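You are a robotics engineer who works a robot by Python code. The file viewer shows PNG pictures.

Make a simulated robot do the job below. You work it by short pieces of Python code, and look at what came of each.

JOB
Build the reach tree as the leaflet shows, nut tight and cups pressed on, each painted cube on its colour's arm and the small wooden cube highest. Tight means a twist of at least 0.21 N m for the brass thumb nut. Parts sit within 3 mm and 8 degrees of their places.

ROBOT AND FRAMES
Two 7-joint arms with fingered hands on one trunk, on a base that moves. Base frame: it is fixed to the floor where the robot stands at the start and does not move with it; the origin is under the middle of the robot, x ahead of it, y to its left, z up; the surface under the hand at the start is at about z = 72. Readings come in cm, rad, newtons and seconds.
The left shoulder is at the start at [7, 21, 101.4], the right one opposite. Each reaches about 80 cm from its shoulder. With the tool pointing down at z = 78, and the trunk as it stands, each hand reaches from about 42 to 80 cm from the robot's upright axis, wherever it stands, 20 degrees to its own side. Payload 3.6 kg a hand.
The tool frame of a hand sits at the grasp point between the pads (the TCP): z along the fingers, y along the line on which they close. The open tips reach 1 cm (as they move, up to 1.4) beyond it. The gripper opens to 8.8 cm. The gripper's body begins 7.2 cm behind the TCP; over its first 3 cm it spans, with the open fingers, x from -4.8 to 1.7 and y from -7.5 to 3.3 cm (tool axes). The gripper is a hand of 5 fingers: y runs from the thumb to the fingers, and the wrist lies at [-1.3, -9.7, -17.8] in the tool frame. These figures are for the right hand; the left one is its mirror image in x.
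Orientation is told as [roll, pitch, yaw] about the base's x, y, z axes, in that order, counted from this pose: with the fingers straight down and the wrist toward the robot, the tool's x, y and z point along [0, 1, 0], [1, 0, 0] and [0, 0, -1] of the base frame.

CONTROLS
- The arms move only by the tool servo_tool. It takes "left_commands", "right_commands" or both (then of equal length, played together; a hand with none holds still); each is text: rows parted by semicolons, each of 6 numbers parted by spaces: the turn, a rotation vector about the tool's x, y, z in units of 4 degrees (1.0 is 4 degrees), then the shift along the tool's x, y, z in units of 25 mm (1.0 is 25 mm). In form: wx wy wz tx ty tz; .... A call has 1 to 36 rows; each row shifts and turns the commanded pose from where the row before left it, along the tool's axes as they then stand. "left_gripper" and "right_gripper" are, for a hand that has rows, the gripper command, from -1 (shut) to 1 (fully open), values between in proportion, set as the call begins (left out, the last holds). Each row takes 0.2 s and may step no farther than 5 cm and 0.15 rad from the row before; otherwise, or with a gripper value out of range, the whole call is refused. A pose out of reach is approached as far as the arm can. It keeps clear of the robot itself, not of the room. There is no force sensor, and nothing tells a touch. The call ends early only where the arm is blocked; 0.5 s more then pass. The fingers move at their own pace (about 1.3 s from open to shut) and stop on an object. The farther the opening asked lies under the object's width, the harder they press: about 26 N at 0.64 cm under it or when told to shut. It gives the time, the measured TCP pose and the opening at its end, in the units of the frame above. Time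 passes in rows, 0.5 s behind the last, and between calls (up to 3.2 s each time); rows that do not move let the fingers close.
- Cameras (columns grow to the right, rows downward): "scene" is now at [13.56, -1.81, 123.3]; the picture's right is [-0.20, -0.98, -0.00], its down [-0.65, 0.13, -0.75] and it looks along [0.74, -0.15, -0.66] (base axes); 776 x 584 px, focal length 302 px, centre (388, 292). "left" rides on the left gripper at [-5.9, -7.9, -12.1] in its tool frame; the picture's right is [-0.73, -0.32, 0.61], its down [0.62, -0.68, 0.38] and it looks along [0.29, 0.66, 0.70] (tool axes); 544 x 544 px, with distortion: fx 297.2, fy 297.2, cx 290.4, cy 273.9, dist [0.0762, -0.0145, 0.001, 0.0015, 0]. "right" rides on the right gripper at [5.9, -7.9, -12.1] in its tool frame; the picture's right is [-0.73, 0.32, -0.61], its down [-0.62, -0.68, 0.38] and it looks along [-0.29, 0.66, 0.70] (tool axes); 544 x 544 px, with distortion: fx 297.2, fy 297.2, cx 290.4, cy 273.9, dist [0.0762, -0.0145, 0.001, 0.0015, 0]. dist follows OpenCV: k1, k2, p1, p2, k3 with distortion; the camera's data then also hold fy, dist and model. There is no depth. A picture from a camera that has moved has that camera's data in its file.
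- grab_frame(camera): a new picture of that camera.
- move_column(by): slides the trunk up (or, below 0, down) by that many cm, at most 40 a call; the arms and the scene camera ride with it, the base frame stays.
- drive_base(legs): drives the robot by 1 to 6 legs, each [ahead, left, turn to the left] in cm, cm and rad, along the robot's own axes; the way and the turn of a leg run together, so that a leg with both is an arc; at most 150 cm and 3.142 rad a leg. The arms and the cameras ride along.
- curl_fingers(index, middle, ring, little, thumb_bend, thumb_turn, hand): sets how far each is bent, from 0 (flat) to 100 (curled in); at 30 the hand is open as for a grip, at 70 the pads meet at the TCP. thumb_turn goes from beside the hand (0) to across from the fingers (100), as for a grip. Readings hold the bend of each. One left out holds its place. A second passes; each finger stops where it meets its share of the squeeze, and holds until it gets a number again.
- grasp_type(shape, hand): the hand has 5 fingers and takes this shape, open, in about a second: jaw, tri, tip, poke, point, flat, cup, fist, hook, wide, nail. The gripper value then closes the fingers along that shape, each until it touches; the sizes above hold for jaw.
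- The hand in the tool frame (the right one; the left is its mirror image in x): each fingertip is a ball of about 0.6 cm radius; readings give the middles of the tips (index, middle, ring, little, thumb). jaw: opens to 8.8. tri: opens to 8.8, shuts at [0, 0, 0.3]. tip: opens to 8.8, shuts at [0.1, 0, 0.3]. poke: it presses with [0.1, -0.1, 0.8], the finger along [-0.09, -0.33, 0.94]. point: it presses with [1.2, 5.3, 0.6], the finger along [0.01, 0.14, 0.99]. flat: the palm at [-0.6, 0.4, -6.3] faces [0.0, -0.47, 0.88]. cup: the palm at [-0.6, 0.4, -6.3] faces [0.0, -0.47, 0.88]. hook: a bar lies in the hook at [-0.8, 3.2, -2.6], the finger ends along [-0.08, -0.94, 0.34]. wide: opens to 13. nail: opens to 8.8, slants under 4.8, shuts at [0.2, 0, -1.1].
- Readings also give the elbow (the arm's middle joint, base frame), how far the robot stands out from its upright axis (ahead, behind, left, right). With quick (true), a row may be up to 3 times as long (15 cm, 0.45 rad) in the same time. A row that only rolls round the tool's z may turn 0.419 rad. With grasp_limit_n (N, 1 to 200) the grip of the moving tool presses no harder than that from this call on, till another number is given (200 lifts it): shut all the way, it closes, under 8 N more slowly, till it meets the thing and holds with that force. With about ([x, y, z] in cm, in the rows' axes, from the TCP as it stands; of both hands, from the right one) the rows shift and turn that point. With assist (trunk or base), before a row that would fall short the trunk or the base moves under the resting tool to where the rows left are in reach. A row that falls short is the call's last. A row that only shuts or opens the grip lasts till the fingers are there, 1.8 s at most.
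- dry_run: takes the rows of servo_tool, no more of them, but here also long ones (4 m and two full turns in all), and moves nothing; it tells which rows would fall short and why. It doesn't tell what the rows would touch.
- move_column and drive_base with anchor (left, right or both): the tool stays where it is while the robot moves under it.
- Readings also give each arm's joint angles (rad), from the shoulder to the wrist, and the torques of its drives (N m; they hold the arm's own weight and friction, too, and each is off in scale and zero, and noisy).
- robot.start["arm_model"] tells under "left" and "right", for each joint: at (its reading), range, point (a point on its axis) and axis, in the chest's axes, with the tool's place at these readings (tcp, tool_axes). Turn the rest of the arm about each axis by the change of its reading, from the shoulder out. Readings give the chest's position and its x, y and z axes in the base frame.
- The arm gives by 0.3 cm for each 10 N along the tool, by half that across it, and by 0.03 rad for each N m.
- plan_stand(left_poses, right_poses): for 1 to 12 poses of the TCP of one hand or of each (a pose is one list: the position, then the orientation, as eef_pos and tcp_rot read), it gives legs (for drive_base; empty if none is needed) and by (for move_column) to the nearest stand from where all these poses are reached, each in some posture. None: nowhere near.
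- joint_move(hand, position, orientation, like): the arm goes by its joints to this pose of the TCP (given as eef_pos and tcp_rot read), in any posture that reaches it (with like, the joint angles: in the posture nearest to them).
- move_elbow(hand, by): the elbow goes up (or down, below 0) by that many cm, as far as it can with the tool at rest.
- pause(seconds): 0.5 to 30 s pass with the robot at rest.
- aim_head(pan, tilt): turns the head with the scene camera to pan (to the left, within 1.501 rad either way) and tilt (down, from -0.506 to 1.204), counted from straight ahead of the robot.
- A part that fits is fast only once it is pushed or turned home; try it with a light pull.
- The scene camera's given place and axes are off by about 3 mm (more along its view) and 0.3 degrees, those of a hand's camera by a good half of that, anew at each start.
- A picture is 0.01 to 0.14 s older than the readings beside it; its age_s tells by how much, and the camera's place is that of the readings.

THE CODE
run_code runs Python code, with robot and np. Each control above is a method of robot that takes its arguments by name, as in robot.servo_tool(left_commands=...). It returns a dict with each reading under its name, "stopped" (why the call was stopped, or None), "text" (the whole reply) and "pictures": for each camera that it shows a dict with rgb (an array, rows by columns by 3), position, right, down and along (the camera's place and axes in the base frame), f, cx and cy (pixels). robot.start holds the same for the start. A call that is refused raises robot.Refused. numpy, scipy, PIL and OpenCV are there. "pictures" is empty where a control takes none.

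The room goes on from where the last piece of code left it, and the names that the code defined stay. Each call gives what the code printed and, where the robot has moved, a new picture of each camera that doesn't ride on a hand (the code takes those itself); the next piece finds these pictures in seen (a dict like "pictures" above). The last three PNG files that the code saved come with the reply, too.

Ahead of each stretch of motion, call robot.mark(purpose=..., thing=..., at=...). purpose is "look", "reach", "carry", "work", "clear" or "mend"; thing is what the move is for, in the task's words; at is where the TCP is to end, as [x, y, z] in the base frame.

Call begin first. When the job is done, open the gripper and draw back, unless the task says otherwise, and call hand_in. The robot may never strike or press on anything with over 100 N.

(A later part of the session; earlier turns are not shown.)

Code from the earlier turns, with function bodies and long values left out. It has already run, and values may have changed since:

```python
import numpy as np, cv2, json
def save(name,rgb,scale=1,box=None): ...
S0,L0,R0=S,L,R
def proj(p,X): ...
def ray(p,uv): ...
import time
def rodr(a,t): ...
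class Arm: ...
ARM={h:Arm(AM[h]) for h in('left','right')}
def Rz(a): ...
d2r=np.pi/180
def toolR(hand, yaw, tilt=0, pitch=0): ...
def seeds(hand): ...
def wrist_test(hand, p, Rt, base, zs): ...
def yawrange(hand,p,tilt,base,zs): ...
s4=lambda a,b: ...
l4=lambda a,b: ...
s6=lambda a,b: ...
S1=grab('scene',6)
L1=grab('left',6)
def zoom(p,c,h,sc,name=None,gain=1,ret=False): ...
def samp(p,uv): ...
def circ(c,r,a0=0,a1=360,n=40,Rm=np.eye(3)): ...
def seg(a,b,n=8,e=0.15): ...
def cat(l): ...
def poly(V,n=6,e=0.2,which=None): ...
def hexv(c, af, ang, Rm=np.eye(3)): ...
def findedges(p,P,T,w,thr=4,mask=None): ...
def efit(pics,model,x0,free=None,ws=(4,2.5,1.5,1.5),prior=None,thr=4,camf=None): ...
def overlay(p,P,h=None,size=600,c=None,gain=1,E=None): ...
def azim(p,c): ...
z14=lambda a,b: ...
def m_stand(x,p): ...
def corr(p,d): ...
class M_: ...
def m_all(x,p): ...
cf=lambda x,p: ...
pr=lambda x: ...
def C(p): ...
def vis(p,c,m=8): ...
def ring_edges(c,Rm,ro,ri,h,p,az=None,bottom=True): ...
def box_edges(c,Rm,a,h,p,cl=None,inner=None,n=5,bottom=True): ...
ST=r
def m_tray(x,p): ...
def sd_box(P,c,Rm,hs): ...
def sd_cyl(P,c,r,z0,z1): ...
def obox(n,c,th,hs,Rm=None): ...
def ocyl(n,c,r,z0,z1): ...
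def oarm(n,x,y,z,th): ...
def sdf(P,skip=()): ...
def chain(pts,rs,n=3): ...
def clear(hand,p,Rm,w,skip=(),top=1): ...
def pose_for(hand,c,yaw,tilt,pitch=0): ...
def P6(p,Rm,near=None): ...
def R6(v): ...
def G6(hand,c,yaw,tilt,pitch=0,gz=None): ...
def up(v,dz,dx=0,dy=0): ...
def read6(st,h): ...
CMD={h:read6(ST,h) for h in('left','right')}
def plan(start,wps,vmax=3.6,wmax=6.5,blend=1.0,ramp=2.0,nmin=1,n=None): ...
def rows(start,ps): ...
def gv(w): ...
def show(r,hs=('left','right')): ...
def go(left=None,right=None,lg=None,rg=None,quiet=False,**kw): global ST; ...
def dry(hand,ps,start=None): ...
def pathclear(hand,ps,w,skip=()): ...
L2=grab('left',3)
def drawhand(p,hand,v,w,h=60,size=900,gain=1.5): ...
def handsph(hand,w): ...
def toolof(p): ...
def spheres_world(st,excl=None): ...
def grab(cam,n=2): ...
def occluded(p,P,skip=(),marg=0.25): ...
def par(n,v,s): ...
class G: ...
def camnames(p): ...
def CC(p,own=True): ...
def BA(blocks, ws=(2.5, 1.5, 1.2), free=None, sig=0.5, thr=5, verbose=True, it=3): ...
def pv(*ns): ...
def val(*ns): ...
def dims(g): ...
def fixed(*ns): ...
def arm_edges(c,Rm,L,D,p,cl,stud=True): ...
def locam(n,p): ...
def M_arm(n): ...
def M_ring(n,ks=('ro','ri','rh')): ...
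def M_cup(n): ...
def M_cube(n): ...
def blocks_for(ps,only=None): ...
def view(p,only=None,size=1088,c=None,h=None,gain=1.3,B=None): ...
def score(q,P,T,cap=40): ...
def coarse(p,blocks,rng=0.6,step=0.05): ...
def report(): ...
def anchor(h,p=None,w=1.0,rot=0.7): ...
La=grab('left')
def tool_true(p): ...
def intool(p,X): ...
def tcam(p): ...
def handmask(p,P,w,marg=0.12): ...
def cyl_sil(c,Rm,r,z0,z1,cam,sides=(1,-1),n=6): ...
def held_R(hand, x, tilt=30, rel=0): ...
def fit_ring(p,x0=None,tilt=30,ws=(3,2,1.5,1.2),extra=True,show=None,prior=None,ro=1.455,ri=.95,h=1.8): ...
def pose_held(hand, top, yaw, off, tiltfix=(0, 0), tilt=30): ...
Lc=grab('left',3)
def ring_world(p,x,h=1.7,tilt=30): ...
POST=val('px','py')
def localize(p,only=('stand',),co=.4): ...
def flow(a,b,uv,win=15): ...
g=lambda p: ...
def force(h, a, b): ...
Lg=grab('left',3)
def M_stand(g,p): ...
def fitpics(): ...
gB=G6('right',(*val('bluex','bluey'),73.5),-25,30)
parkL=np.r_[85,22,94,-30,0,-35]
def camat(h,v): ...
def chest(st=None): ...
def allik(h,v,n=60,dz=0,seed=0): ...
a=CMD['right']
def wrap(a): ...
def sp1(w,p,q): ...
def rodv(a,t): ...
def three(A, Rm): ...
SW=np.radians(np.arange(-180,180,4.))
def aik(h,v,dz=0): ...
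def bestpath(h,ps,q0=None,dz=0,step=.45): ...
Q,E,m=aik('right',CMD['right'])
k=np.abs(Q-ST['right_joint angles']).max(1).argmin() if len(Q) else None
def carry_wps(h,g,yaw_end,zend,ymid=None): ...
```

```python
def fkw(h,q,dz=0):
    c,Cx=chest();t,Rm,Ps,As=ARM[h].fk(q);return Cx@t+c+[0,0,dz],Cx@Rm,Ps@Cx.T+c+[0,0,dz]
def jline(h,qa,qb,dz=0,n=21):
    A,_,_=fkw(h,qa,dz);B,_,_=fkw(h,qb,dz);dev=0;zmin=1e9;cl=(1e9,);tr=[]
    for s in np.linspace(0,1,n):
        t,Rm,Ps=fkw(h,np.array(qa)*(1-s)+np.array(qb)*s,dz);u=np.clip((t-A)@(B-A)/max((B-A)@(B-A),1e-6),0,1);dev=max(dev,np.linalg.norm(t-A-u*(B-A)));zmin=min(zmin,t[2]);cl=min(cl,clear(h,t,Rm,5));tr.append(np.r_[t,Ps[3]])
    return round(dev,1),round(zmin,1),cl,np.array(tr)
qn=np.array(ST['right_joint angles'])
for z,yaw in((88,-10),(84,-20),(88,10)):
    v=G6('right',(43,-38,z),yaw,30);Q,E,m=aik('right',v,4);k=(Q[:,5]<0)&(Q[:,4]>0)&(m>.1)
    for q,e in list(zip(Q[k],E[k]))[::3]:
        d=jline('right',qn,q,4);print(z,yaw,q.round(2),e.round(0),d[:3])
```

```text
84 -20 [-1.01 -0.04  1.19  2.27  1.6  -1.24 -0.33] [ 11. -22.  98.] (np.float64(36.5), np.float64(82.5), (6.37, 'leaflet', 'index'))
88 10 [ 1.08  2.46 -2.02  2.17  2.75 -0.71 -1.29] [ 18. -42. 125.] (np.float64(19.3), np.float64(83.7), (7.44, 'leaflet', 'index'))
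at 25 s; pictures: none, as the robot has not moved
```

```python
res=[]
for x,y,z in((62,-34,96),(58,-36,90),(55,-36,86),(50,-38,84),(66,-32,100)):
  for roll in(0,15,30,45):
    for pitch in(0,-15,-30,-45):
      for yaw in(-30,-15,0,15):
        v=np.r_[x,y,z,roll,pitch,yaw];o=aik('right',v,4)
        if o is None:continue
        Q,E,m=o;k=(Q[:,5]>0)&(Q[:,4]<-.3)&(m>.15)&(Q[:,2]<0)&(Q[:,6]<0)
        if k.any():
            j=np.argmin(Q[k][:,5]);res.append((Q[k][j,5],v,Q[k][j],E[k][j]))
res.sort(key=lambda r:r[0]+abs(r[1][4])/100+abs(r[1][3]-30)/200+abs(r[1][5]+15)/200)
for r_ in res[:12]:print(r_[1],r_[2].round(2),r_[3].round(0))
gB=G6('right',(*val('bluex','bluey'),73.5),-25,30)
for v in (up(gB,5),up(gB,8),np.r_[55,-36,86,30,0,-15],np.r_[62,-34,90,30,0,-10]):
    Q,E,m=aik('right',v,4);k=(m>.05);print(v);print(np.c_[Q[k],E[k]][::3].round(2))
```

```text
[ 58 -36  90  30   0 -15] [ 1.13  2.24 -1.82  2.36 -1.43  0.17 -2.82] [ 23. -46. 122.]
[ 58 -36  90  45   0 -30] [ 1.49  2.39 -2.12  2.36 -1.41  0.17 -2.75] [ 17. -43. 116.]
[ 66 -32 100  45   0 -15] [ 1.08  2.12 -1.42  2.32 -0.94  0.29 -2.84] [ 26. -47. 122.]
[ 62 -34  96  45   0 -15] [ 1.71  2.29 -1.93  2.31 -1.24  0.59 -2.82] [ 20. -45. 112.]
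[ 66 -32 100  30   0   0] [ 1.19  2.03 -1.34  2.27 -1.19  0.61 -2.83] [ 28. -48. 120.]
[ 66 -32 100  45   0   0] [ 2.17  2.12 -2.06  2.16 -1.21  0.98 -2.84] [ 28. -47. 107.]
[ 42.49372129 -38.10631534  78.75980762  30.           0.         -25.        ]
[[ -1.09  -0.03   0.99   2.16   1.58  -0.98  -0.41   9.92 -22.25  99.93]
 [ -0.93  -0.12   1.11   2.16   1.49  -1.17  -0.42  12.32 -19.5   96.19]
 [  2.41   1.3    1.87   2.16  -1.45  -1.27  -2.77  42.6  -49.02 119.02]
 [ -1.09  -0.03   0.99   2.16  -1.56   0.98   2.73   9.92 -22.25  99.93]
 [ -0.93  -0.12   1.11   2.16  -1.65   1.17   2.72  12.32 -19.5   96.19]
 [  2.41   1.3    1.87   2.16   1.69   1.27   0.38  42.6  -49.02 119.02]
 [ -0.03   1.84  -1.84   2.16  -1.53  -1.08  -2.78  37.73 -49.36 120.9 ]
 [  0.5    1.92  -2.25   2.16  -1.62  -0.9   -2.78  32.65 -48.95 122.03]
 [  0.83   2.05  -2.44   2.16  -1.73  -0.71  -2.75  27.56 -47.8  122.35]
 [  1.04   2.19  -2.51   2.16  -1.89  -0.52  -2.67  22.69 -45.97 121.85]
 [ -0.5    1.83  -1.46   2.16  -1.48  -1.21  -2.77  41.01 -49.22 119.73]
 [  0.18   1.86  -2.01   2.16   1.58   1.02   0.36  36.05 -49.31 121.36]
 [  0.63   1.96  -2.33   2.16   1.48   0.83   0.37  30.94 -48.65 122.22]
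 [  0.91   2.1   -2.47   2.16   1.36   0.65   0.41  25.9  -47.26 122.27]
 [ -0.93   1.86  -1.11   2.16   1.72   1.33   0.38  44.13 -48.74 118.24]
 [ -0.26   1.83  -1.66   2.16   1.64   1.15   0.36  39.39 -49.33 120.35]]
[ 42.49372129 -38.10631534  81.75980762  30.           0.         -25.        ]
[[ -1.06  -0.07   1.1    2.24   1.57  -1.1   -0.34  10.22 -21.2   99.26]
 [ -0.89  -0.14   1.22   2.24   1.49  -1.29  -0.35  13.03 -18.89  95.34]
 [  2.78   1.22   1.53   2.24  -1.53  -1.2   -2.75  40.93 -48.62 122.9 ]
 [ -0.94  -0.12   1.18   2.24  -1.63   1.22   2.79  11.99 -19.6   96.61]
 [  2.61   1.22   1.66   2.24   1.64   1.26   0.39  42.55 -48.49 122.16]
 [  0.14   1.96  -1.98   2.24  -1.61  -1.01  -2.75  35.85 -48.51 124.58]
 [  0.51   2.06  -2.22   2.24  -1.71  -0.82  -2.73  30.63 -47.68 125.41]
 [  0.78   2.18  -2.35   2.24  -1.83  -0.63  -2.67  25.49 -46.18 125.36]
 [  0.98   2.31  -2.41   2.24  -2.03  -0.45  -2.54  20.66 -44.07 124.42]
 [  1.15   2.45  -2.42   2.24  -2.41  -0.29  -2.22  16.36 -41.44 122.64]
 [ -0.54   1.92  -1.48   2.24  -1.5   -1.26  -2.75  42.55 -48.49 122.16]
 [ -0.01   1.94  -1.87   2.24   1.56   1.07   0.39  37.57 -48.62 124.11]
 [  0.4    2.02  -2.15   2.24   1.47   0.88   0.4   32.37 -48.04 125.23]
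 [  0.7    2.14  -2.31   2.24   1.36   0.69   0.44  27.18 -46.75 125.47]
 [  0.92   2.27  -2.39   2.24   1.19   0.51   0.54  22.22 -44.84 124.83]
 [  1.1    2.41  -2.42   2.24   0.89   0.34   0.78  17.72 -42.37 123.32]
 [ -0.71   1.93  -1.35   2.24   1.67   1.33   0.4   44.12 -48.29 121.34]
 [ -0.18   1.93  -1.75   2.24   1.59   1.14   0.39  39.26 -48.66 123.55]]
[ 55 -36  86  30   0 -15]
[[  2.43   0.83   2.12   2.33  -1.37  -1.11  -2.56  51.45 -42.38 128.8 ]
 [  2.68   0.92   2.01   2.33  -1.43  -0.92  -2.6   46.44 -44.41 129.82]
 [ -1.07   0.44   0.94   2.33   1.43  -0.92   0.12  14.73 -35.78 101.24]
 [ -0.91   0.33   0.97   2.33   1.37  -1.11   0.08  15.98 -32.74  96.84]
 [ -0.74   0.23   1.02   2.33   1.32  -1.3    0.04  18.28 -29.68  92.9 ]
 [  2.35   0.8    2.14   2.33  -1.36  -1.17  -2.55  53.01 -41.61 128.25]
 [  2.59   0.89   2.05   2.33   1.73   0.98   0.55  48.15 -43.79 129.59]
 [  2.88   0.97   1.91   2.33   1.68   0.79   0.52  42.94 -45.47 129.95]
 [  2.35   0.8    2.14   2.33   1.79   1.17   0.59  53.01 -41.61 128.25]
 [ -0.55   2.25  -1.09   2.33  -1.41  -0.98  -2.59  48.15 -43.79 129.59]
 [ -0.26   2.18  -1.23   2.33  -1.46  -0.79  -2.62  42.94 -45.47 129.95]
 [  0.07   2.13  -1.42   2.33  -1.51  -0.59  -2.65  37.6  -46.58 129.32]
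 [  0.43   2.12  -1.63   2.33  -1.58  -0.39  -2.66  32.36 -47.08 127.73]
 [  0.78   2.15  -1.83   2.33  -1.69  -0.2   -2.62  27.47 -46.93 125.25]
 [  1.18   2.24  -2.04   2.33   2.    -0.07  -0.12  21.83 -45.75 120.75]
 [  1.43   2.33  -2.13   2.33   1.64  -0.27   0.17  18.5  -44.18 116.67]
 [  1.65   2.44  -2.19   2.33   1.55  -0.46   0.18  16.12 -42.1  112.18]
 [ -0.94   2.42  -0.96   2.33  -1.32  -1.3   -2.52  55.95 -39.93 126.85]
 [ -0.71   2.31  -1.02   2.33   1.77   1.11   0.58  51.45 -42.38 128.8 ]
 [ -0.46   2.22  -1.13   2.33   1.72   0.92   0.54  46.44 -44.41 129.82]
 [ -0.15   2.16  -1.29   2.33   1.66   0.72   0.51  41.16 -45.91 129.85]
 [  0.19   2.12  -1.49   2.33   1.61   0.53   0.49  35.83 -46.82 128.89]
 [  0.55   2.13  -1.7    2.33   1.53   0.33   0.49  30.68 -47.1  127.  ]
 [  0.89   2.17  -1.89   2.33   1.36   0.13   0.59  25.95 -46.74 124.24]
 [ -0.94   2.42  -0.96   2.33   1.82   1.3    0.63  55.95 -39.93 126.85]]
[ 62 -34  90  30   0 -10]
[[  2.43   0.56   2.26   2.32  -1.35  -1.05  -2.34  55.05 -36.1  133.08]
 [  2.61   0.68   2.25   2.32  -1.4   -0.86  -2.38  50.63 -39.24 133.9 ]
 [  2.81   0.8    2.21   2.32  -1.44  -0.67  -2.43  45.94 -42.05 133.65]
 [ -1.02   0.77   0.92   2.32   1.39  -0.89   0.4   21.51 -43.18 103.33]
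 [ -0.82   0.66   0.88   2.32   1.34  -1.09   0.35  22.16 -40.55  98.57]
 [ -0.65   0.54   0.88   2.32   1.29  -1.28   0.3   23.79 -37.54  94.29]
 [  2.27   0.44   2.25   2.32  -1.3   -1.24  -2.29  58.99 -32.78 131.24]
 [  2.43   0.56   2.26   2.32   1.79   1.05   0.8   55.05 -36.1  133.08]
 [  2.61   0.68   2.25   2.32   1.74   0.86   0.76  50.63 -39.24 133.9 ]
 [  2.81   0.8    2.21   2.32   1.7    0.67   0.71  45.94 -42.05 133.65]
 [ -1.02   0.77   0.92   2.32  -1.75   0.89  -2.75  21.51 -43.18 103.33]
 [ -0.82   0.66   0.88   2.32  -1.8    1.09  -2.79  22.16 -40.55  98.57]
 [ -0.65   0.54   0.88   2.32  -1.85   1.28  -2.85  23.79 -37.54  94.29]
 [  2.27   0.44   2.25   2.32   1.84   1.24   0.86  58.99 -32.78 131.24]
 [ -0.59   2.5   -0.88   2.32  -1.38  -0.92  -2.37  52.14 -38.22 133.74]
 [ -0.4    2.38  -0.91   2.32  -1.43  -0.73  -2.41  47.52 -41.15 133.85]
 [ -0.18   2.27  -0.98   2.32  -1.47  -0.54  -2.45  42.76 -43.68 132.89]
 [  0.09   2.18  -1.1    2.32  -1.51  -0.34  -2.49  38.06 -45.7  130.92]
 [  0.41   2.11  -1.28   2.32  -1.56  -0.15  -2.52  33.63 -47.1  128.01]
 [  0.79   2.07  -1.52   2.32   1.6   -0.05   0.53  29.68 -47.84 124.29]
 [  1.17   2.09  -1.76   2.32   1.53  -0.25   0.53  26.36 -47.88 119.94]
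 [  1.52   2.14  -1.97   2.32   1.49  -0.44   0.49  23.82 -47.22 115.12]
 [  1.81   2.23  -2.11   2.32   1.45  -0.64   0.45  22.19 -45.89 110.07]
 [  2.05   2.33  -2.2    2.32   1.41  -0.83   0.41  21.51 -43.95 104.99]
 [  2.26   2.45  -2.25   2.32   1.36  -1.02   0.37  21.84 -41.47 100.11]
 [ -0.53   2.46  -0.89   2.32   1.74   0.86   0.76  50.63 -39.24 133.9 ]
 [ -0.33   2.34  -0.93   2.32   1.7    0.67   0.71  45.94 -42.05 133.65]
 [ -0.1    2.24  -1.02   2.32   1.66   0.47   0.68  41.17 -44.42 132.34]
 [  0.19   2.15  -1.16   2.32   1.62   0.28   0.64  36.54 -46.24 130.05]
 [  0.53   2.09  -1.36   2.32   1.56   0.08   0.62  32.25 -47.43 126.85]
 [  0.92   2.07  -1.6    2.32  -1.57   0.11  -2.6   28.49 -47.93 122.9 ]
 [  1.29   2.1   -1.83   2.32  -1.62   0.31  -2.63  25.42 -47.74 118.37]
 [  1.62   2.17  -2.02   2.32  -1.66   0.51  -2.66  23.17 -46.85 113.45]
 [  1.9    2.26  -2.15   2.32  -1.71   0.7   -2.7   21.85 -45.31 108.37]
 [  2.12   2.37  -2.22   2.32  -1.75   0.89  -2.75  21.51 -43.18 103.33]
 [  2.32   2.49  -2.26   2.32  -1.8    1.09  -2.79  22.16 -40.55  98.57]]
at 25 s; pictures: none, as the robot has not moved
```

```python
res=[]
for x,y,z in((64,-30,92),(60,-32,88),(62,-28,86),(66,-28,96),(58,-34,84)):
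  for yaw in(0,15,30):
    v=np.r_[x,y,z,30,0,yaw];o=aik('right',v,4)
    if o is None:continue
    Q,E,m=o;k=(Q[:,5]<0)&(Q[:,4]>0)&(m>.08)
    for q,e in list(zip(Q[k],E[k]))[::2]:
        d=jline('right',qn,q,4,11);res.append((d[0],d[1],d[2][0],v,q,e))
res.sort(key=lambda r:r[0])
for r_ in res[:8]:print(r_[:3],r_[3],r_[4].round(2),r_[5].round(0))
print()
for r_ in [r_ for r_ in res if r_[4][1]<1.35 and r_[4][0]<2][:10]:print(r_[:3],r_[3],r_[4].round(2),r_[5].round(0))
```

```text
(np.float64(11.4), np.float64(86.0), 9.35) [ 62 -28  86  30   0   0] [ 2.18  2.29 -2.48  2.34  1.29 -0.79  0.35] [ 24. -44. 103.]
(np.float64(11.6), np.float64(86.0), 10.62) [ 62 -28  86  30   0   0] [ 0.7   1.88 -1.51  2.34  0.22 -0.09  1.77] [ 34. -49. 121.]
(np.float64(11.8), np.float64(84.0), 7.69) [ 58 -34  84  30   0   0] [ 1.75  2.23 -2.28  2.2   1.76 -0.53 -0.11] [ 22. -46. 111.]
(np.float64(11.9), np.float64(88.0), 9.92) [ 60 -32  88  30   0   0] [ 1.93  2.28 -2.23  2.3   1.57 -0.73  0.16] [ 22. -45. 107.]
(np.float64(12.1), np.float64(86.0), 9.85) [ 62 -28  86  30   0   0] [ 2.06  2.2  -2.45  2.34  1.3  -0.67  0.41] [ 25. -46. 106.]
(np.float64(12.5), np.float64(88.0), 10.32) [ 60 -32  88  30   0   0] [ 1.77  2.21 -2.17  2.3   1.62 -0.6   0.15] [ 22. -46. 111.]
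(np.float64(12.5), np.float64(84.0), 8.03) [ 58 -34  84  30   0   0] [ 1.59  2.16 -2.22  2.2   1.88 -0.4  -0.17] [ 23. -47. 113.]
(np.float64(12.7), np.float64(86.0), 10.42) [ 62 -28  86  30   0   0] [ 1.9   2.1  -2.38  2.34  1.3  -0.54  0.47] [ 26. -47. 109.]

(np.float64(21.4), np.float64(86.0), 5.16) [ 62 -28  86  30   0  30] [-1.03  1.2   0.66  2.1   1.93 -0.83 -0.36] [ 31. -49. 109.]
(np.float64(21.8), np.float64(96.0), 8.46) [ 66 -28  96  30   0  30] [-0.93  1.29  0.89  2.1   2.   -1.03 -0.13] [ 34. -49. 110.]
(np.float64(22.1), np.float64(92.0), 6.2) [ 64 -30  92  30   0  30] [-0.96  1.2   0.83  2.07  1.98 -1.03 -0.27] [ 32. -49. 109.]
(np.float64(22.6), np.float64(86.0), 5.1) [ 62 -28  86  30   0  30] [-0.86  1.1   0.58  2.1   1.84 -0.95 -0.31] [ 30. -48. 106.]
(np.float64(23.0), np.float64(87.5), 4.58) [ 60 -32  88  30   0  30] [-1.05  1.06  0.83  2.07  1.96 -1.05 -0.43] [ 28. -47. 107.]
(np.float64(23.0), np.float64(83.0), 2.02) [ 58 -34  84  30   0  30] [-1.02  0.98  0.74  1.98  1.95 -1.06 -0.58] [ 26. -46. 106.]
(np.float64(23.1), np.float64(96.0), 8.69) [ 66 -28  96  30   0  30] [-0.66  1.21  0.71  2.1   1.91 -1.15 -0.08] [ 34. -49. 107.]
(np.float64(23.4), np.float64(92.0), 6.33) [ 64 -30  92  30   0  30] [-0.76  1.11  0.72  2.07  1.89 -1.15 -0.22] [ 32. -48. 105.]
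(np.float64(23.5), np.float64(96.0), 11.12) [ 66 -28  96  30   0  15] [-0.96  1.17  0.95  2.23  1.76 -0.95  0.2 ] [ 31. -49. 109.]
(np.float64(23.8), np.float64(86.0), 7.72) [ 62 -28  86  30   0  15] [-1.    1.02  0.67  2.22  1.64 -0.78 -0.01] [ 27. -47. 106.]
at 25 s; pictures: none, as the robot has not moved
```

```python
for yaw in(-25,-12):
  gB=G6('right',(*val('bluex','bluey'),73.5),yaw,30)
  for hh in(7,10):
    v=up(gB,hh);Q,E,m=aik('right',v,4);k=(np.abs(Q[:,4]+Q[:,6]-1.8)<1.5)&(m>.08)&(Q[:,1]>1.5)&(Q[:,0]>0)
    for q,e in list(zip(Q[k],E[k]))[::2]:
        d=jline('right',qn,q,4,21)
        ps=[v]+plan(v,[gB],vmax=2)+plan(gB,carry_wps('right',gB,yaw+26.6,76.7),vmax=2,wmax=4)
        P,c=bestpath('right',ps,q0=q,dz=4,step=.3)
        print(yaw,hh,q.round(2),e.round(0),d[:3],c,None if P is None else P[:,-1].min().round(2))
        if P is not None and hh==7 and yaw==-25:Pk=P
print(Pk[::3].round(2))
```

```text
-25 7 [ 0.15  1.93 -1.99  2.21  1.55  1.01  0.38] [ 36. -49. 124.] (np.float64(16.5), np.float64(80.8), (5.87, 'blue_hub', 'index')) broken at 33/58 None
-25 7 [ 0.43  1.99 -2.18  2.21  1.49  0.88  0.39] [ 32. -48. 124.] (np.float64(15.8), np.float64(80.8), (5.87, 'blue_hub', 'index')) broken at 33/58 None
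-25 7 [ 0.65  2.07 -2.31  2.21  1.42  0.76  0.41] [ 29. -48. 124.] (np.float64(14.9), np.float64(80.8), (5.87, 'blue_hub', 'index')) broken at 33/58 None
-25 7 [ 0.82  2.15 -2.39  2.21  1.33  0.63  0.44] [ 26. -47. 124.] (np.float64(13.9), np.float64(80.8), (5.84, 'blue_hub', 'thumb')) broken at 33/58 None
-25 7 [ 0.96  2.24 -2.43  2.21  1.21  0.51  0.51] [ 22. -45. 124.] (np.float64(12.9), np.float64(80.8), (5.76, 'blue_hub', 'thumb')) broken at 33/58 None
-25 7 [ 1.08  2.34 -2.45  2.21  1.05  0.4   0.64] [ 19. -44. 123.] (np.float64(11.8), np.float64(80.8), (5.72, 'blue_hub', 'thumb')) broken at 33/58 None
-25 7 [ 1.18  2.43 -2.46  2.21  0.77  0.29  0.87] [ 17. -42. 122.] (np.float64(10.6), np.float64(80.8), (5.69, 'blue_hub', 'thumb')) broken at 33/58 None
-25 10 [ 0.12  2.04 -1.97  2.28  1.5   1.    0.42] [ 36. -48. 127.] (np.float64(16.3), np.float64(83.8), (8.84, 'blue_hub', 'index')) broken at 34/59 None
-25 10 [ 0.35  2.09 -2.11  2.28  1.43  0.87  0.44] [ 32. -47. 127.] (np.float64(15.7), np.float64(83.8), (8.8, 'blue_hub', 'thumb')) broken at 34/59 None
-25 10 [ 0.55  2.16 -2.21  2.28  1.36  0.74  0.47] [ 29. -46. 128.] (np.float64(14.9), np.float64(83.8), (8.66, 'blue_hub', 'thumb')) broken at 34/59 None
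-25 10 [ 0.71  2.24 -2.28  2.28  1.27  0.62  0.52] [ 25. -45. 127.] (np.float64(14.0), np.float64(83.8), (8.55, 'blue_hub', 'thumb')) broken at 34/59 None
-25 10 [ 0.85  2.32 -2.32  2.28  1.14  0.5   0.61] [ 22. -44. 127.] (np.float64(13.0), np.float64(83.8), (8.47, 'blue_hub', 'thumb')) broken at 34/59 None
-25 10 [ 0.98  2.41 -2.35  2.28  0.95  0.39  0.76] [ 19. -42. 126.] (np.float64(11.9), np.float64(83.8), (8.43, 'blue_hub', 'thumb')) broken at 34/59 None
-12 7 [ 0.13  1.95 -1.91  2.14  1.32  0.92  0.46] [ 36. -49. 124.] (np.float64(15.3), np.float64(80.8), (5.84, 'blue_hub', 'thumb')) broken at 35/58 None
-12 7 [ 0.41  2.   -2.09  2.14  1.22  0.8   0.51] [ 33. -48. 125.] (np.float64(14.6), np.float64(80.8), (5.7, 'blue_hub', 'thumb')) broken at 35/58 None
-12 7 [ 0.63  2.07 -2.22  2.14  1.11  0.68  0.58] [ 29. -48. 125.] (np.float64(13.8), np.float64(80.8), (5.6, 'blue_hub', 'thumb')) broken at 35/58 None
-12 7 [ 0.81  2.15 -2.3   2.14  0.96  0.58  0.69] [ 26. -47. 124.] (np.float64(12.9), np.float64(80.8), (5.54, 'blue_hub', 'thumb')) broken at 35/58 None
-12 7 [ 0.96  2.23 -2.35  2.14  0.76  0.48  0.85] [ 23. -46. 124.] (np.float64(11.9), np.float64(80.8), (5.51, 'blue_hub', 'thumb')) broken at 35/58 None
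-12 7 [ 1.09  2.31 -2.38  2.14  0.48  0.41  1.09] [ 20. -44. 123.] (np.float64(11.0), np.float64(80.8), (5.48, 'blue_hub', 'thumb')) broken at 35/58 None
-12 7 [ 1.21  2.4  -2.39  2.14  0.13  0.37  1.4 ] [ 17. -43. 121.] (np.float64(10.5), np.float64(80.8), (5.42, 'blue_hub', 'thumb')) broken at 35/58 None
-12 10 [ 0.11  2.06 -1.9   2.21  1.27  0.92  0.51] [ 36. -48. 127.] (np.float64(15.1), np.float64(83.8), (8.59, 'blue_hub', 'thumb')) broken at 36/59 None
-12 10 [ 0.34  2.11 -2.03  2.21  1.17  0.8   0.56] [ 33. -47. 128.] (np.float64(14.5), np.float64(83.8), (8.45, 'blue_hub', 'thumb')) broken at 36/59 None
-12 10 [ 0.54  2.17 -2.13  2.21  1.05  0.68  0.65] [ 29. -46. 128.] (np.float64(13.8), np.float64(83.8), (8.34, 'blue_hub', 'thumb')) broken at 36/59 None
-12 10 [ 0.71  2.23 -2.2   2.21  0.9   0.58  0.77] [ 26. -45. 127.] (np.float64(12.9), np.float64(83.8), (8.28, 'blue_hub', 'thumb')) broken at 36/59 None
-12 10 [ 0.86  2.31 -2.25  2.21  0.69  0.49  0.94] [ 22. -44. 126.] (np.float64(12.0), np.float64(83.8), (8.23, 'blue_hub', 'thumb')) broken at 36/59 None
-12 10 [ 1.    2.39 -2.27  2.21  0.41  0.42  1.19] [ 19. -43. 125.] (np.float64(11.1), np.float64(83.7), (8.12, 'blue_hub', 'thumb')) broken at 36/59 None
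-12 10 [ 1.12  2.46 -2.29  2.21  0.06  0.39  1.5 ] [ 17. -41. 124.] (np.float64(10.7), np.float64(83.6), (7.86, 'blue_hub', 'thumb')) broken at 36/59 None
Traceback (most recent call last):
  File "code45", line 12, in <module>
    print(Pk[::3].round(2))
          ^^
NameError: name 'Pk' is not defined
at 25 s; pictures: none, as the robot has not moved
```

```python
gB=G6('right',(*val('bluex','bluey'),73.5),-25,30);pre=up(gB,5)
res=[];t0=time.time()
for x,y,z in((66,-26,90),(64,-22,86),(68,-20,90),(60,-28,86),(70,-26,96),(72,-18,95)):
  for roll,pitch,yaw in((30,0,0),(30,0,-20),(15,0,0),(15,0,-20),(30,-15,0),(30,-15,-20),(15,-15,-10),(15,-30,-10),(30,-30,-10)):
    v=np.r_[x,y,z,roll,pitch,yaw];o=aik('right',v,4)
    if o is None:continue
    Q,E,m=o;k=(Q[:,5]<0)&(Q[:,4]>0)&(m>.1)&(Q[:,1]<1.3)&(E[:,2]<108)
    for q,e in list(zip(Q[k],E[k]))[::2]:
        d=jline('right',qn,q,4,9);res.append((d[0],d[1],d[2][0],v,q,e))
res.sort(key=lambda r:r[0]);print(time.time()-t0,len(res))
for r_ in res[:14]:
    ps=[r_[3]]+plan(r_[3],[up(gB,9,6,1),pre,gB],vmax=2,wmax=4);P,c=bestpath('right',ps,q0=r_[4],dz=4,step=.3)
    print(r_[:3],r_[3],r_[4].round(2),r_[5].round(0),c,None if P is None else P[:,-1].min().round(2))
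```

```text
2.219031572341919 49
(np.float64(22.2), np.float64(90.0), 13.2) [ 68 -20  90  30   0   0] [-0.6   1.27  0.27  2.41  0.93 -0.75  1.06] [ 36. -49. 107.] no pose at 6 None
(np.float64(23.3), np.float64(96.0), 12.64) [ 70 -26  96  30   0   0] [-0.74  1.23  0.72  2.3   1.38 -0.89  0.72] [ 34. -49. 108.] 4.95 0.06
(np.float64(23.7), np.float64(96.0), 13.34) [ 70 -26  96  15   0   0] [-0.5   1.29  0.52  2.39  1.12 -1.12  0.86] [ 37. -49. 108.] no pose at 5 None
(np.float64(23.7), np.float64(95.0), 13.8) [ 72 -18  95  30   0   0] [ 0.    1.24 -0.08  2.36  1.05 -0.97  1.08] [ 41. -48. 105.] no pose at 6 None
(np.float64(24.0), np.float64(90.0), 11.97) [ 66 -26  90  30   0   0] [-0.96  1.11  0.7   2.36  1.25 -0.73  0.65] [ 30. -48. 107.] 3.99 0.09
(np.float64(24.2), np.float64(90.0), 13.2) [ 68 -20  90  30   0   0] [-0.51  1.15  0.24  2.41  0.97 -0.86  0.96] [ 35. -47. 104.] no pose at 6 None
(np.float64(24.7), np.float64(96.0), 14.06) [ 70 -26  96  30 -15   0] [-0.91  1.11  0.77  2.38  1.2  -0.61  0.65] [ 30. -48. 107.] 5.7 0.05
(np.float64(25.2), np.float64(96.0), 12.55) [ 70 -26  96  30   0   0] [-0.54  1.13  0.6   2.3   1.34 -1.02  0.69] [ 34. -48. 104.] 4.92 0.06
(np.float64(25.6), np.float64(90.0), 11.68) [ 66 -26  90  30   0   0] [-0.81  1.01  0.62  2.36  1.24 -0.86  0.59] [ 29. -46. 104.] 3.9 0.09
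(np.float64(25.7), np.float64(96.0), 13.33) [ 70 -26  96  15   0   0] [-0.33  1.17  0.42  2.39  1.1  -1.24  0.8 ] [ 37. -48. 104.] no pose at 5 None
(np.float64(25.7), np.float64(95.0), 13.8) [ 72 -18  95  30   0   0] [-0.01  1.11 -0.01  2.36  1.05 -1.09  1.  ] [ 41. -46. 102.] no pose at 6 None
(np.float64(26.1), np.float64(90.0), 13.2) [ 68 -20  90  30   0   0] [-0.44  1.02  0.24  2.41  0.98 -0.97  0.86] [ 34. -46. 100.] no pose at 6 None
(np.float64(26.4), np.float64(96.0), 14.06) [ 70 -26  96  30 -15   0] [-0.73  1.01  0.68  2.38  1.21 -0.74  0.57] [ 30. -46. 103.] 5.57 0.05
(np.float64(26.5), np.float64(90.0), 13.48) [ 66 -26  90  30 -15   0] [-0.99  0.93  0.64  2.39  1.14 -0.5   0.47] [ 25. -46. 104.] 4.0 0.08
at 25 s; pictures: none, as the robot has not moved
```

```python
def dryraw(hand,ps):
    t=robot.dry_run(**{hand+'_commands':rows(CMD[hand],ps)})['text'];return '\n'.join(l for l in t.split('\n') if 'fingertips' not in l)
for yaw in(-25,-12):
  gB=G6('right',(*val('bluex','bluey'),73.5),yaw,30)
  Q,E,m=aik('right',up(gB,7),0);k=(np.abs(Q[:,4]+Q[:,6]-1.8)<1.5)&(m>.08)&(Q[:,1]>1.5)&(Q[:,0]>0)
  qt=Q[k][np.argmin(np.abs(Q[k][:,0]-.8))];print(qt.round(2))
  fl=[P6(*fkw('right',qn*(1-s)+qt*s)[:2]) for s in np.linspace(0,1,17)[1:]]
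  cw=carry_wps('right',gB,yaw+26.6,76.7)
  print(len(fl),dryraw('right',fl+[gB]+cw))
```

```text
[ 0.82  2.35 -2.29  2.31  1.11  0.5   0.65]
16 every row is in reach
[ 0.83  2.34 -2.21  2.23  0.66  0.49  0.98]
16 right hand would fall short: row 21, 22, 23 (row 21: joint 1, 2 at its end (1 is at the shoulder); short by 5.1 cm and 0.0 rad; another posture of the arm reaches the last pose; with assist the robot looks for a place from which the rows are in reach)
at 25 s; pictures: scene
```

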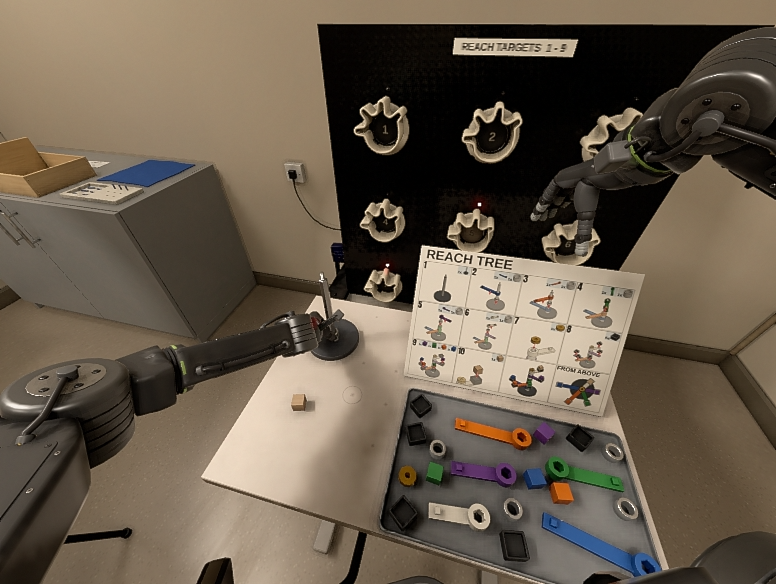

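```python
robot.mark(purpose='clear',thing='first spacer',at=parkL[:3].tolist())
r=go(left=[CMD['left']],lg=4.2,quiet=True)
a=CMD['left'];back=a.copy();back[:3]-=R6(a)[:,2]*6
psL=plan(a,[back,parkL],blend=1.0);print(pathclear('left',psL,4.2,skip=('base',)))
r=go(left=psL)
ocyl('t_s1',POST,1.45,73.46,75.26)
Lh=grab('left',3);Lh['zlo']=75.6;save('a.png',Lh['rgb'],2)
gB=G6('right',(*val('bluex','bluey'),73.5),-25,30)
Q,E,m=aik('right',up(gB,7),0);k=(np.abs(Q[:,4]+Q[:,6]-1.8)<1.5)&(m>.08)&(Q[:,1]>1.5)&(Q[:,0]>0)
qt=Q[k][np.argmin(np.abs(Q[k][:,0]-.8))];d=jline('right',ST['right_joint angles'],qt,0);print(qt.round(2),d[:3]);print(d[3][::2].round(0))
localize(Lh);save('b.png',np.hstack([view(Lh,size=700),zoom(Lh,proj(CC(Lh),np.r_[POST,92.5]),25,14)[0]]))
```

```text
TEXT ["left joints allow a turn about the tool's z of: [1.571, -1.222]"]
(0.97, 'post', 'index', 0)
TEXT ["left joints allow a turn about the tool's z of: [0.524, -1.92]"]
left at [ 85.19  22.11  93.97 -30.08  -0.06 -35.18] err [ 0.19  0.11 -0.03 -0.08 -0.06 -0.18] open 4.25 
   q [1.534, 0.819, -1.593, 1.297, 2.218, -0.99, -0.244] elbow [54.73, 44.65, 110.43]
stopped None t 29.5 chest [28.13, 1.33, 111.4]
[ 0.82  2.35 -2.29  2.31  1.11  0.49  0.64] (np.float64(12.9), np.float64(80.8), (5.39, 'blue_hub', 'thumb'))
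[[ 76. -29. 111.  45. -48. 118.]
 [ 72. -25. 104.  44. -49. 115.]
 [ 68. -21. 100.  42. -49. 112.]
 [ 65. -20.  99.  39. -50. 110.]
 [ 64. -20.  97.  36. -50. 109.]
 [ 64. -21.  95.  32. -50. 110.]
 [ 62. -24.  92.  29. -49. 111.]
 [ 60. -28.  88.  26. -48. 113.]
 [ 55. -32.  84.  24. -47. 116.]
 [ 49. -35.  82.  22. -45. 120.]
 [ 42. -38.  81.  22. -43. 124.]]
loc n 133 sd 0.23 own [-0.11  0.05  0.01  0.08 -0.01  0.12] tool [ 85.17  22.09  94.01 -30.04   0.01 -34.96] cmd [ 85.  22.  94. -30.   0. -35.]
at 30 s; pictures: scene, a.png, b.png
```

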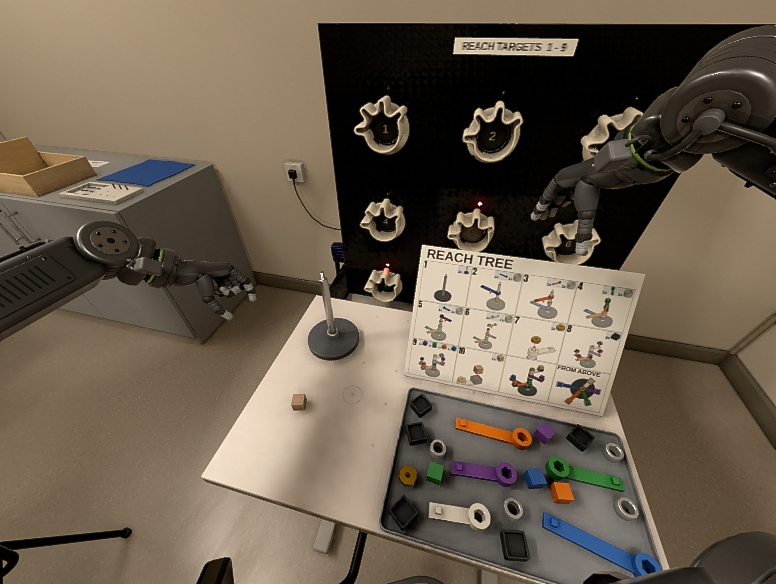

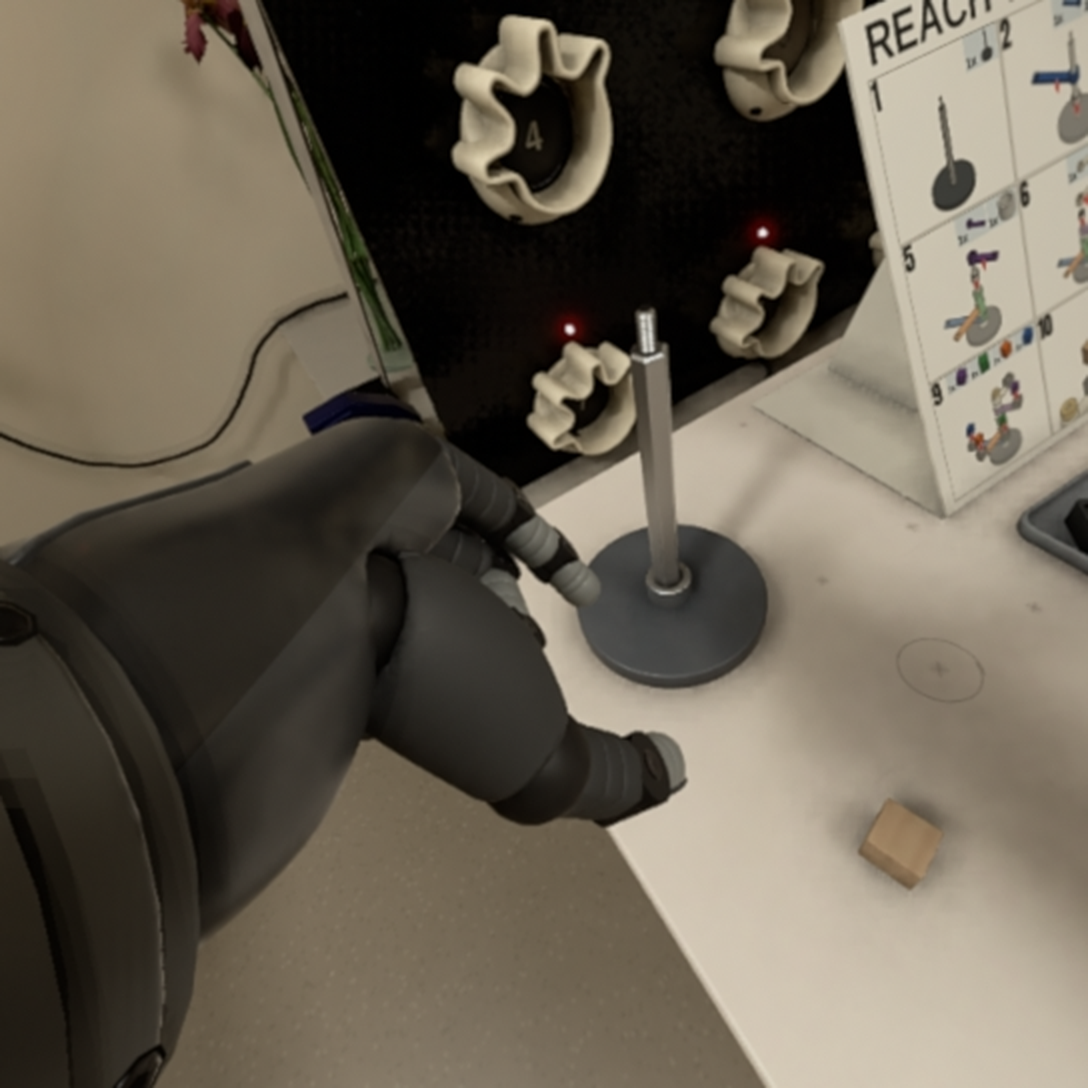

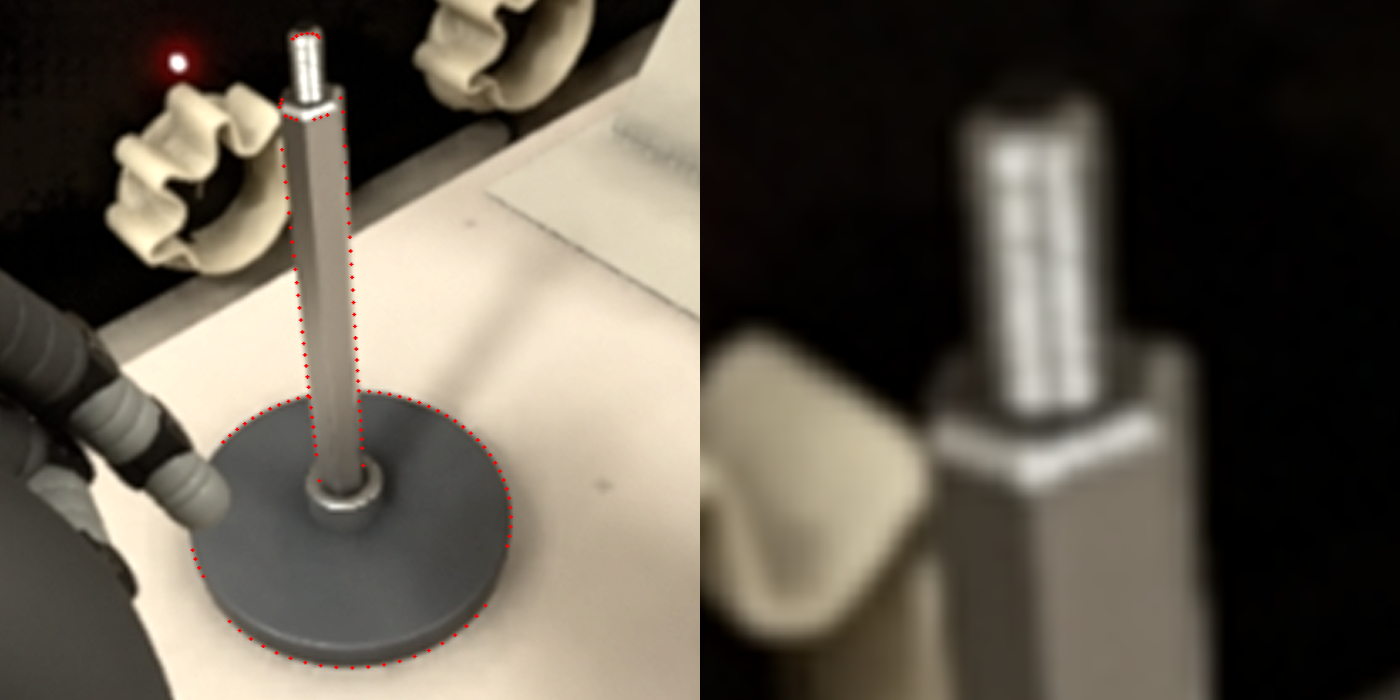

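```python
q=CC(Lh);_,M=zoom(Lh,proj(q,np.r_[POST,92.5]),25,14);POST=val('px','py')
def zon(q,uv,xy):
    v=ray(q,uv);d=np.asarray(xy)-q['position'][:2];t=(d@v[:2])/(v[:2]@v[:2]);return round(q['position'][2]+t*v[2],2)
iz=lambda a,b:((a-700-M[0,2])/14,(b-M[1,2])/14)
a_=azim(q,np.r_[POST,0])*d2r;ca=(val('pa')[0]+120)*d2r
print('stub near edge',zon(q,iz(1035,135),POST+.38*np.array([np.cos(a_),np.sin(a_)])),'chamfer low',zon(q,iz(1033,487),POST+.92*np.array([np.cos(ca),np.sin(ca)])),'chamfer top',zon(q,iz(1033,450),POST+.82*np.array([np.cos(ca),np.sin(ca)])))
robot.mark(purpose='reach',thing='blue arm',at=gB[:3].round(1).tolist())
r=robot.grasp_type(shape='tri',hand='right');ST=r;print(r['right_fingertips'],r['right_bend'])
v=up(gB,7)
r=robot.joint_move(hand='right',position=v[:3].tolist(),orientation=np.radians(v[3:]).tolist(),like=qt.tolist());ST=r;CMD['right']=v.copy();show(r,['right'])
Ra=grab('right',3);Sa=grab('scene',2);save('a.png',Ra['rgb'],2)
```

```text
stub near edge 94.24 chamfer low 92.19 chamfer top 92.39
[[0.71, 4.92, 0.23], [-0.68, 5.05, 0.27], [-2.21, -0.55, -4.27], [-3.1, -0.76, -4.75], [0.04, -5.0, 0.09]] [31.0, 30.0, 92.0, 92.0, 30.0, 97.0]
right at [ 42.53 -38.    80.77  30.42   0.06 -25.15] err [ 0.04  0.11  0.01  0.42  0.06 -0.15] open 8.64 
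   q [0.803, 2.342, -2.283, 2.306, 1.129, 0.513, 0.641] elbow [22.04, -43.5, 123.81]
stopped None t 33.5 chest [27.88, 1.47, 111.57]
at 34 s; pictures: scene, a.png
```

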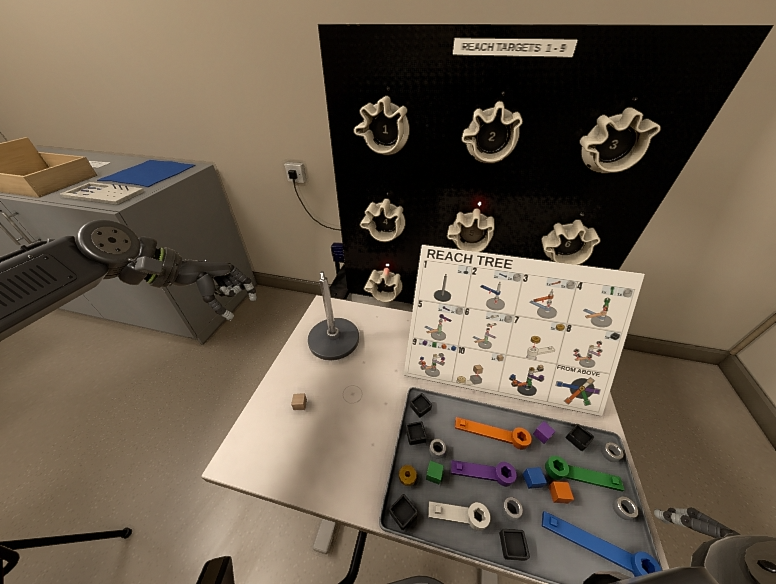

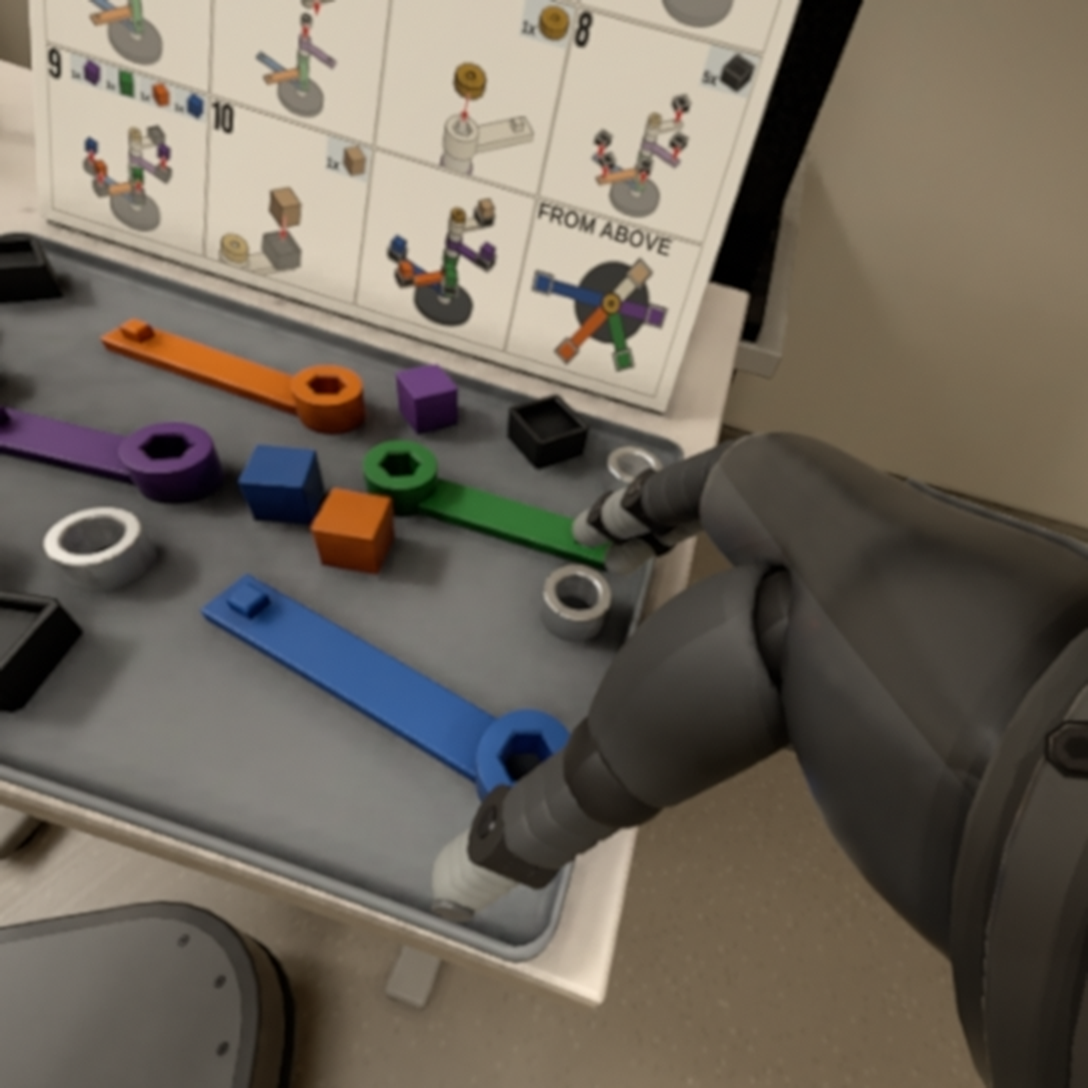

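```python
par('zs',94.24,.05);par('zh',92.2,.05)
SHAPE={'left':'tip','right':'tri'}
def handsph(hand,w,shape=None):
    shape=shape or SHAPE[hand];y=w/2+.6;xi=0.7 if shape=='tri' else 0
    o=chain([(xi,y,.3),(.2+xi*.7,y+.9,-1.2),(.5+xi*.3,y*.6+2.5,-3.3),(.7,2.8,-6.2)],[.6,.68,.78,1.2]);lab=['index']*len(o)
    t=chain([(0,-y,.28),(0,-y*.9-1.1,-1.7),(0,-y*.6-2.0,-4.2),(0,-3.2,-7)],[.6,.78,1.05,1.6]);o+=t;lab+=['thumb']*len(t)
    if shape=='tri':
        t=chain([(-.7,y,.3),(-.75,y+.9,-1.2),(-.8,y*.6+2.5,-3.3),(-.9,2.8,-6.2)],[.6,.68,.78,1.1]);o+=t;lab+=['index']*len(t)
    for x,dz in((-.8,0),(-2.2,-.5),(-3.4,-1.4))[shape=='tri':]:
        t=chain([(x,-.35,-3.9+dz*.9),(x,1,-2.5+dz),(x,2.6,-2.9+dz),(x*1.1,2.7,-6.2)],[.6,.7,.8,1.0],2);o+=t;lab+=['curled']*len(t)
    for x in(.4,-1.4,-3.2):
        t=chain([(x,1.5,-7.2),(x,-1.5,-8.7),(x*.7-.4,-4,-10.4)],[1.5,1.6,2.0],2);o+=t;lab+=['palm']*len(t)
    t=chain([(-1.3,-5.6,-12.4),(-1.3,-9.7,-17.8)],[3.6,5.5],3);o+=t;lab+=['wrist']*len(t)
    t=chain([(2,-8,-14),(6.2,-8.6,-12.9)],[1.3,2.2],3);o+=t;lab+=['cam']*len(t)
    o=np.array(o)
    if hand=='left':o[:,0]*=-1
    return o,lab
print(coarse(Ra,blocks_for([Ra]),.5))
KEY=[S0,L0,R0,S1,L1,L2,La,Lc,Lg,Lh,Ra]
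BA(blocks_for(KEY),ws=(2,1.5,1.2));report();pv('bluex','bluey','bluea')
print('own',val(*camnames(Ra)[1]).round(2),'tool',P6(*tool_true(Ra)).round(2),'cmd',CMD['right'].round(2))
save('a.png',view(Ra,c=(170,290),h=170))
anchor('right',Ra)
gB=G6('right',(*val('bluex','bluey'),73.42),-25,30)
print(clear('right',gB[:3],R6(gB),4.6,top=4))
cw=carry_wps('right',gB,1.6,76.7)
print(dryraw('right',[gB]+cw))
```

```text
(np.float64(0.1), np.float64(-0.05))
BA n 5795 sd 0.243
R=1.691(0.003) H=1.896(0.008) af=1.633(0.007) w=2.151(0.008) t=0.694(0.014) s=0.922(0.008) sh=0.654(0.015) ov=1.369(0.012) ro=1.452(0.002) ri=0.949(0.003) rh=1.680(0.012) ca=3.393(0.007) ci=2.872(0.007) ch=1.781(0.013) ka=2.441(0.006) nr=1.501(0.007) ni=0.435(0.008) nh=1.485(0.030) zf=72.336(0.043) zt=72.116(0.042)
px=93.151(0.064) py=7.301(0.064) zb=73.515(0.046) rb=6.470(0.011) zh=92.197(0.035) paf=1.607(0.029) zs=94.229(0.038) rs=0.273(0.029) pa=-7.074(0.290)
m_scene0=0.205(0.093) m_scene1=0.339(0.089) m_scene2=0.218(0.078) m_scene3=0.068(0.084) m_scene4=-0.206(0.089) m_scene5=-0.019(0.084)
m_left0=-0.123(0.058) m_left1=0.163(0.059) m_left2=0.042(0.053) m_left3=0.076(0.065) m_left4=-0.040(0.058) m_left5=0.163(0.063)
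m_right0=0.020(0.079) m_right1=0.000(0.074) m_right2=-0.224(0.076) m_right3=-0.004(0.074) m_right4=0.074(0.083) m_right5=0.183(0.079)
bluex=42.571(0.078) bluey=-37.883(0.063) bluea=56.313(0.081)
own [ 0.04 -0.03 -0.06 -0.02  0.    0.07] tool [ 42.53 -38.19  80.7   30.26   0.07 -25.22] cmd [ 42.49 -38.11  80.76  30.     0.   -25.  ]
anchor right [ 0.04 -0.02 -0.04  0.31  0.06 -0.2 ]
[(0.35, 'rim3', 'index'), (0.37, 'table', 'index'), (0.45, 'blue_hub', 'index'), (1.1, 'blue_bar', 'index')]
every row is in reach
at 34 s; pictures: scene, a.png
```

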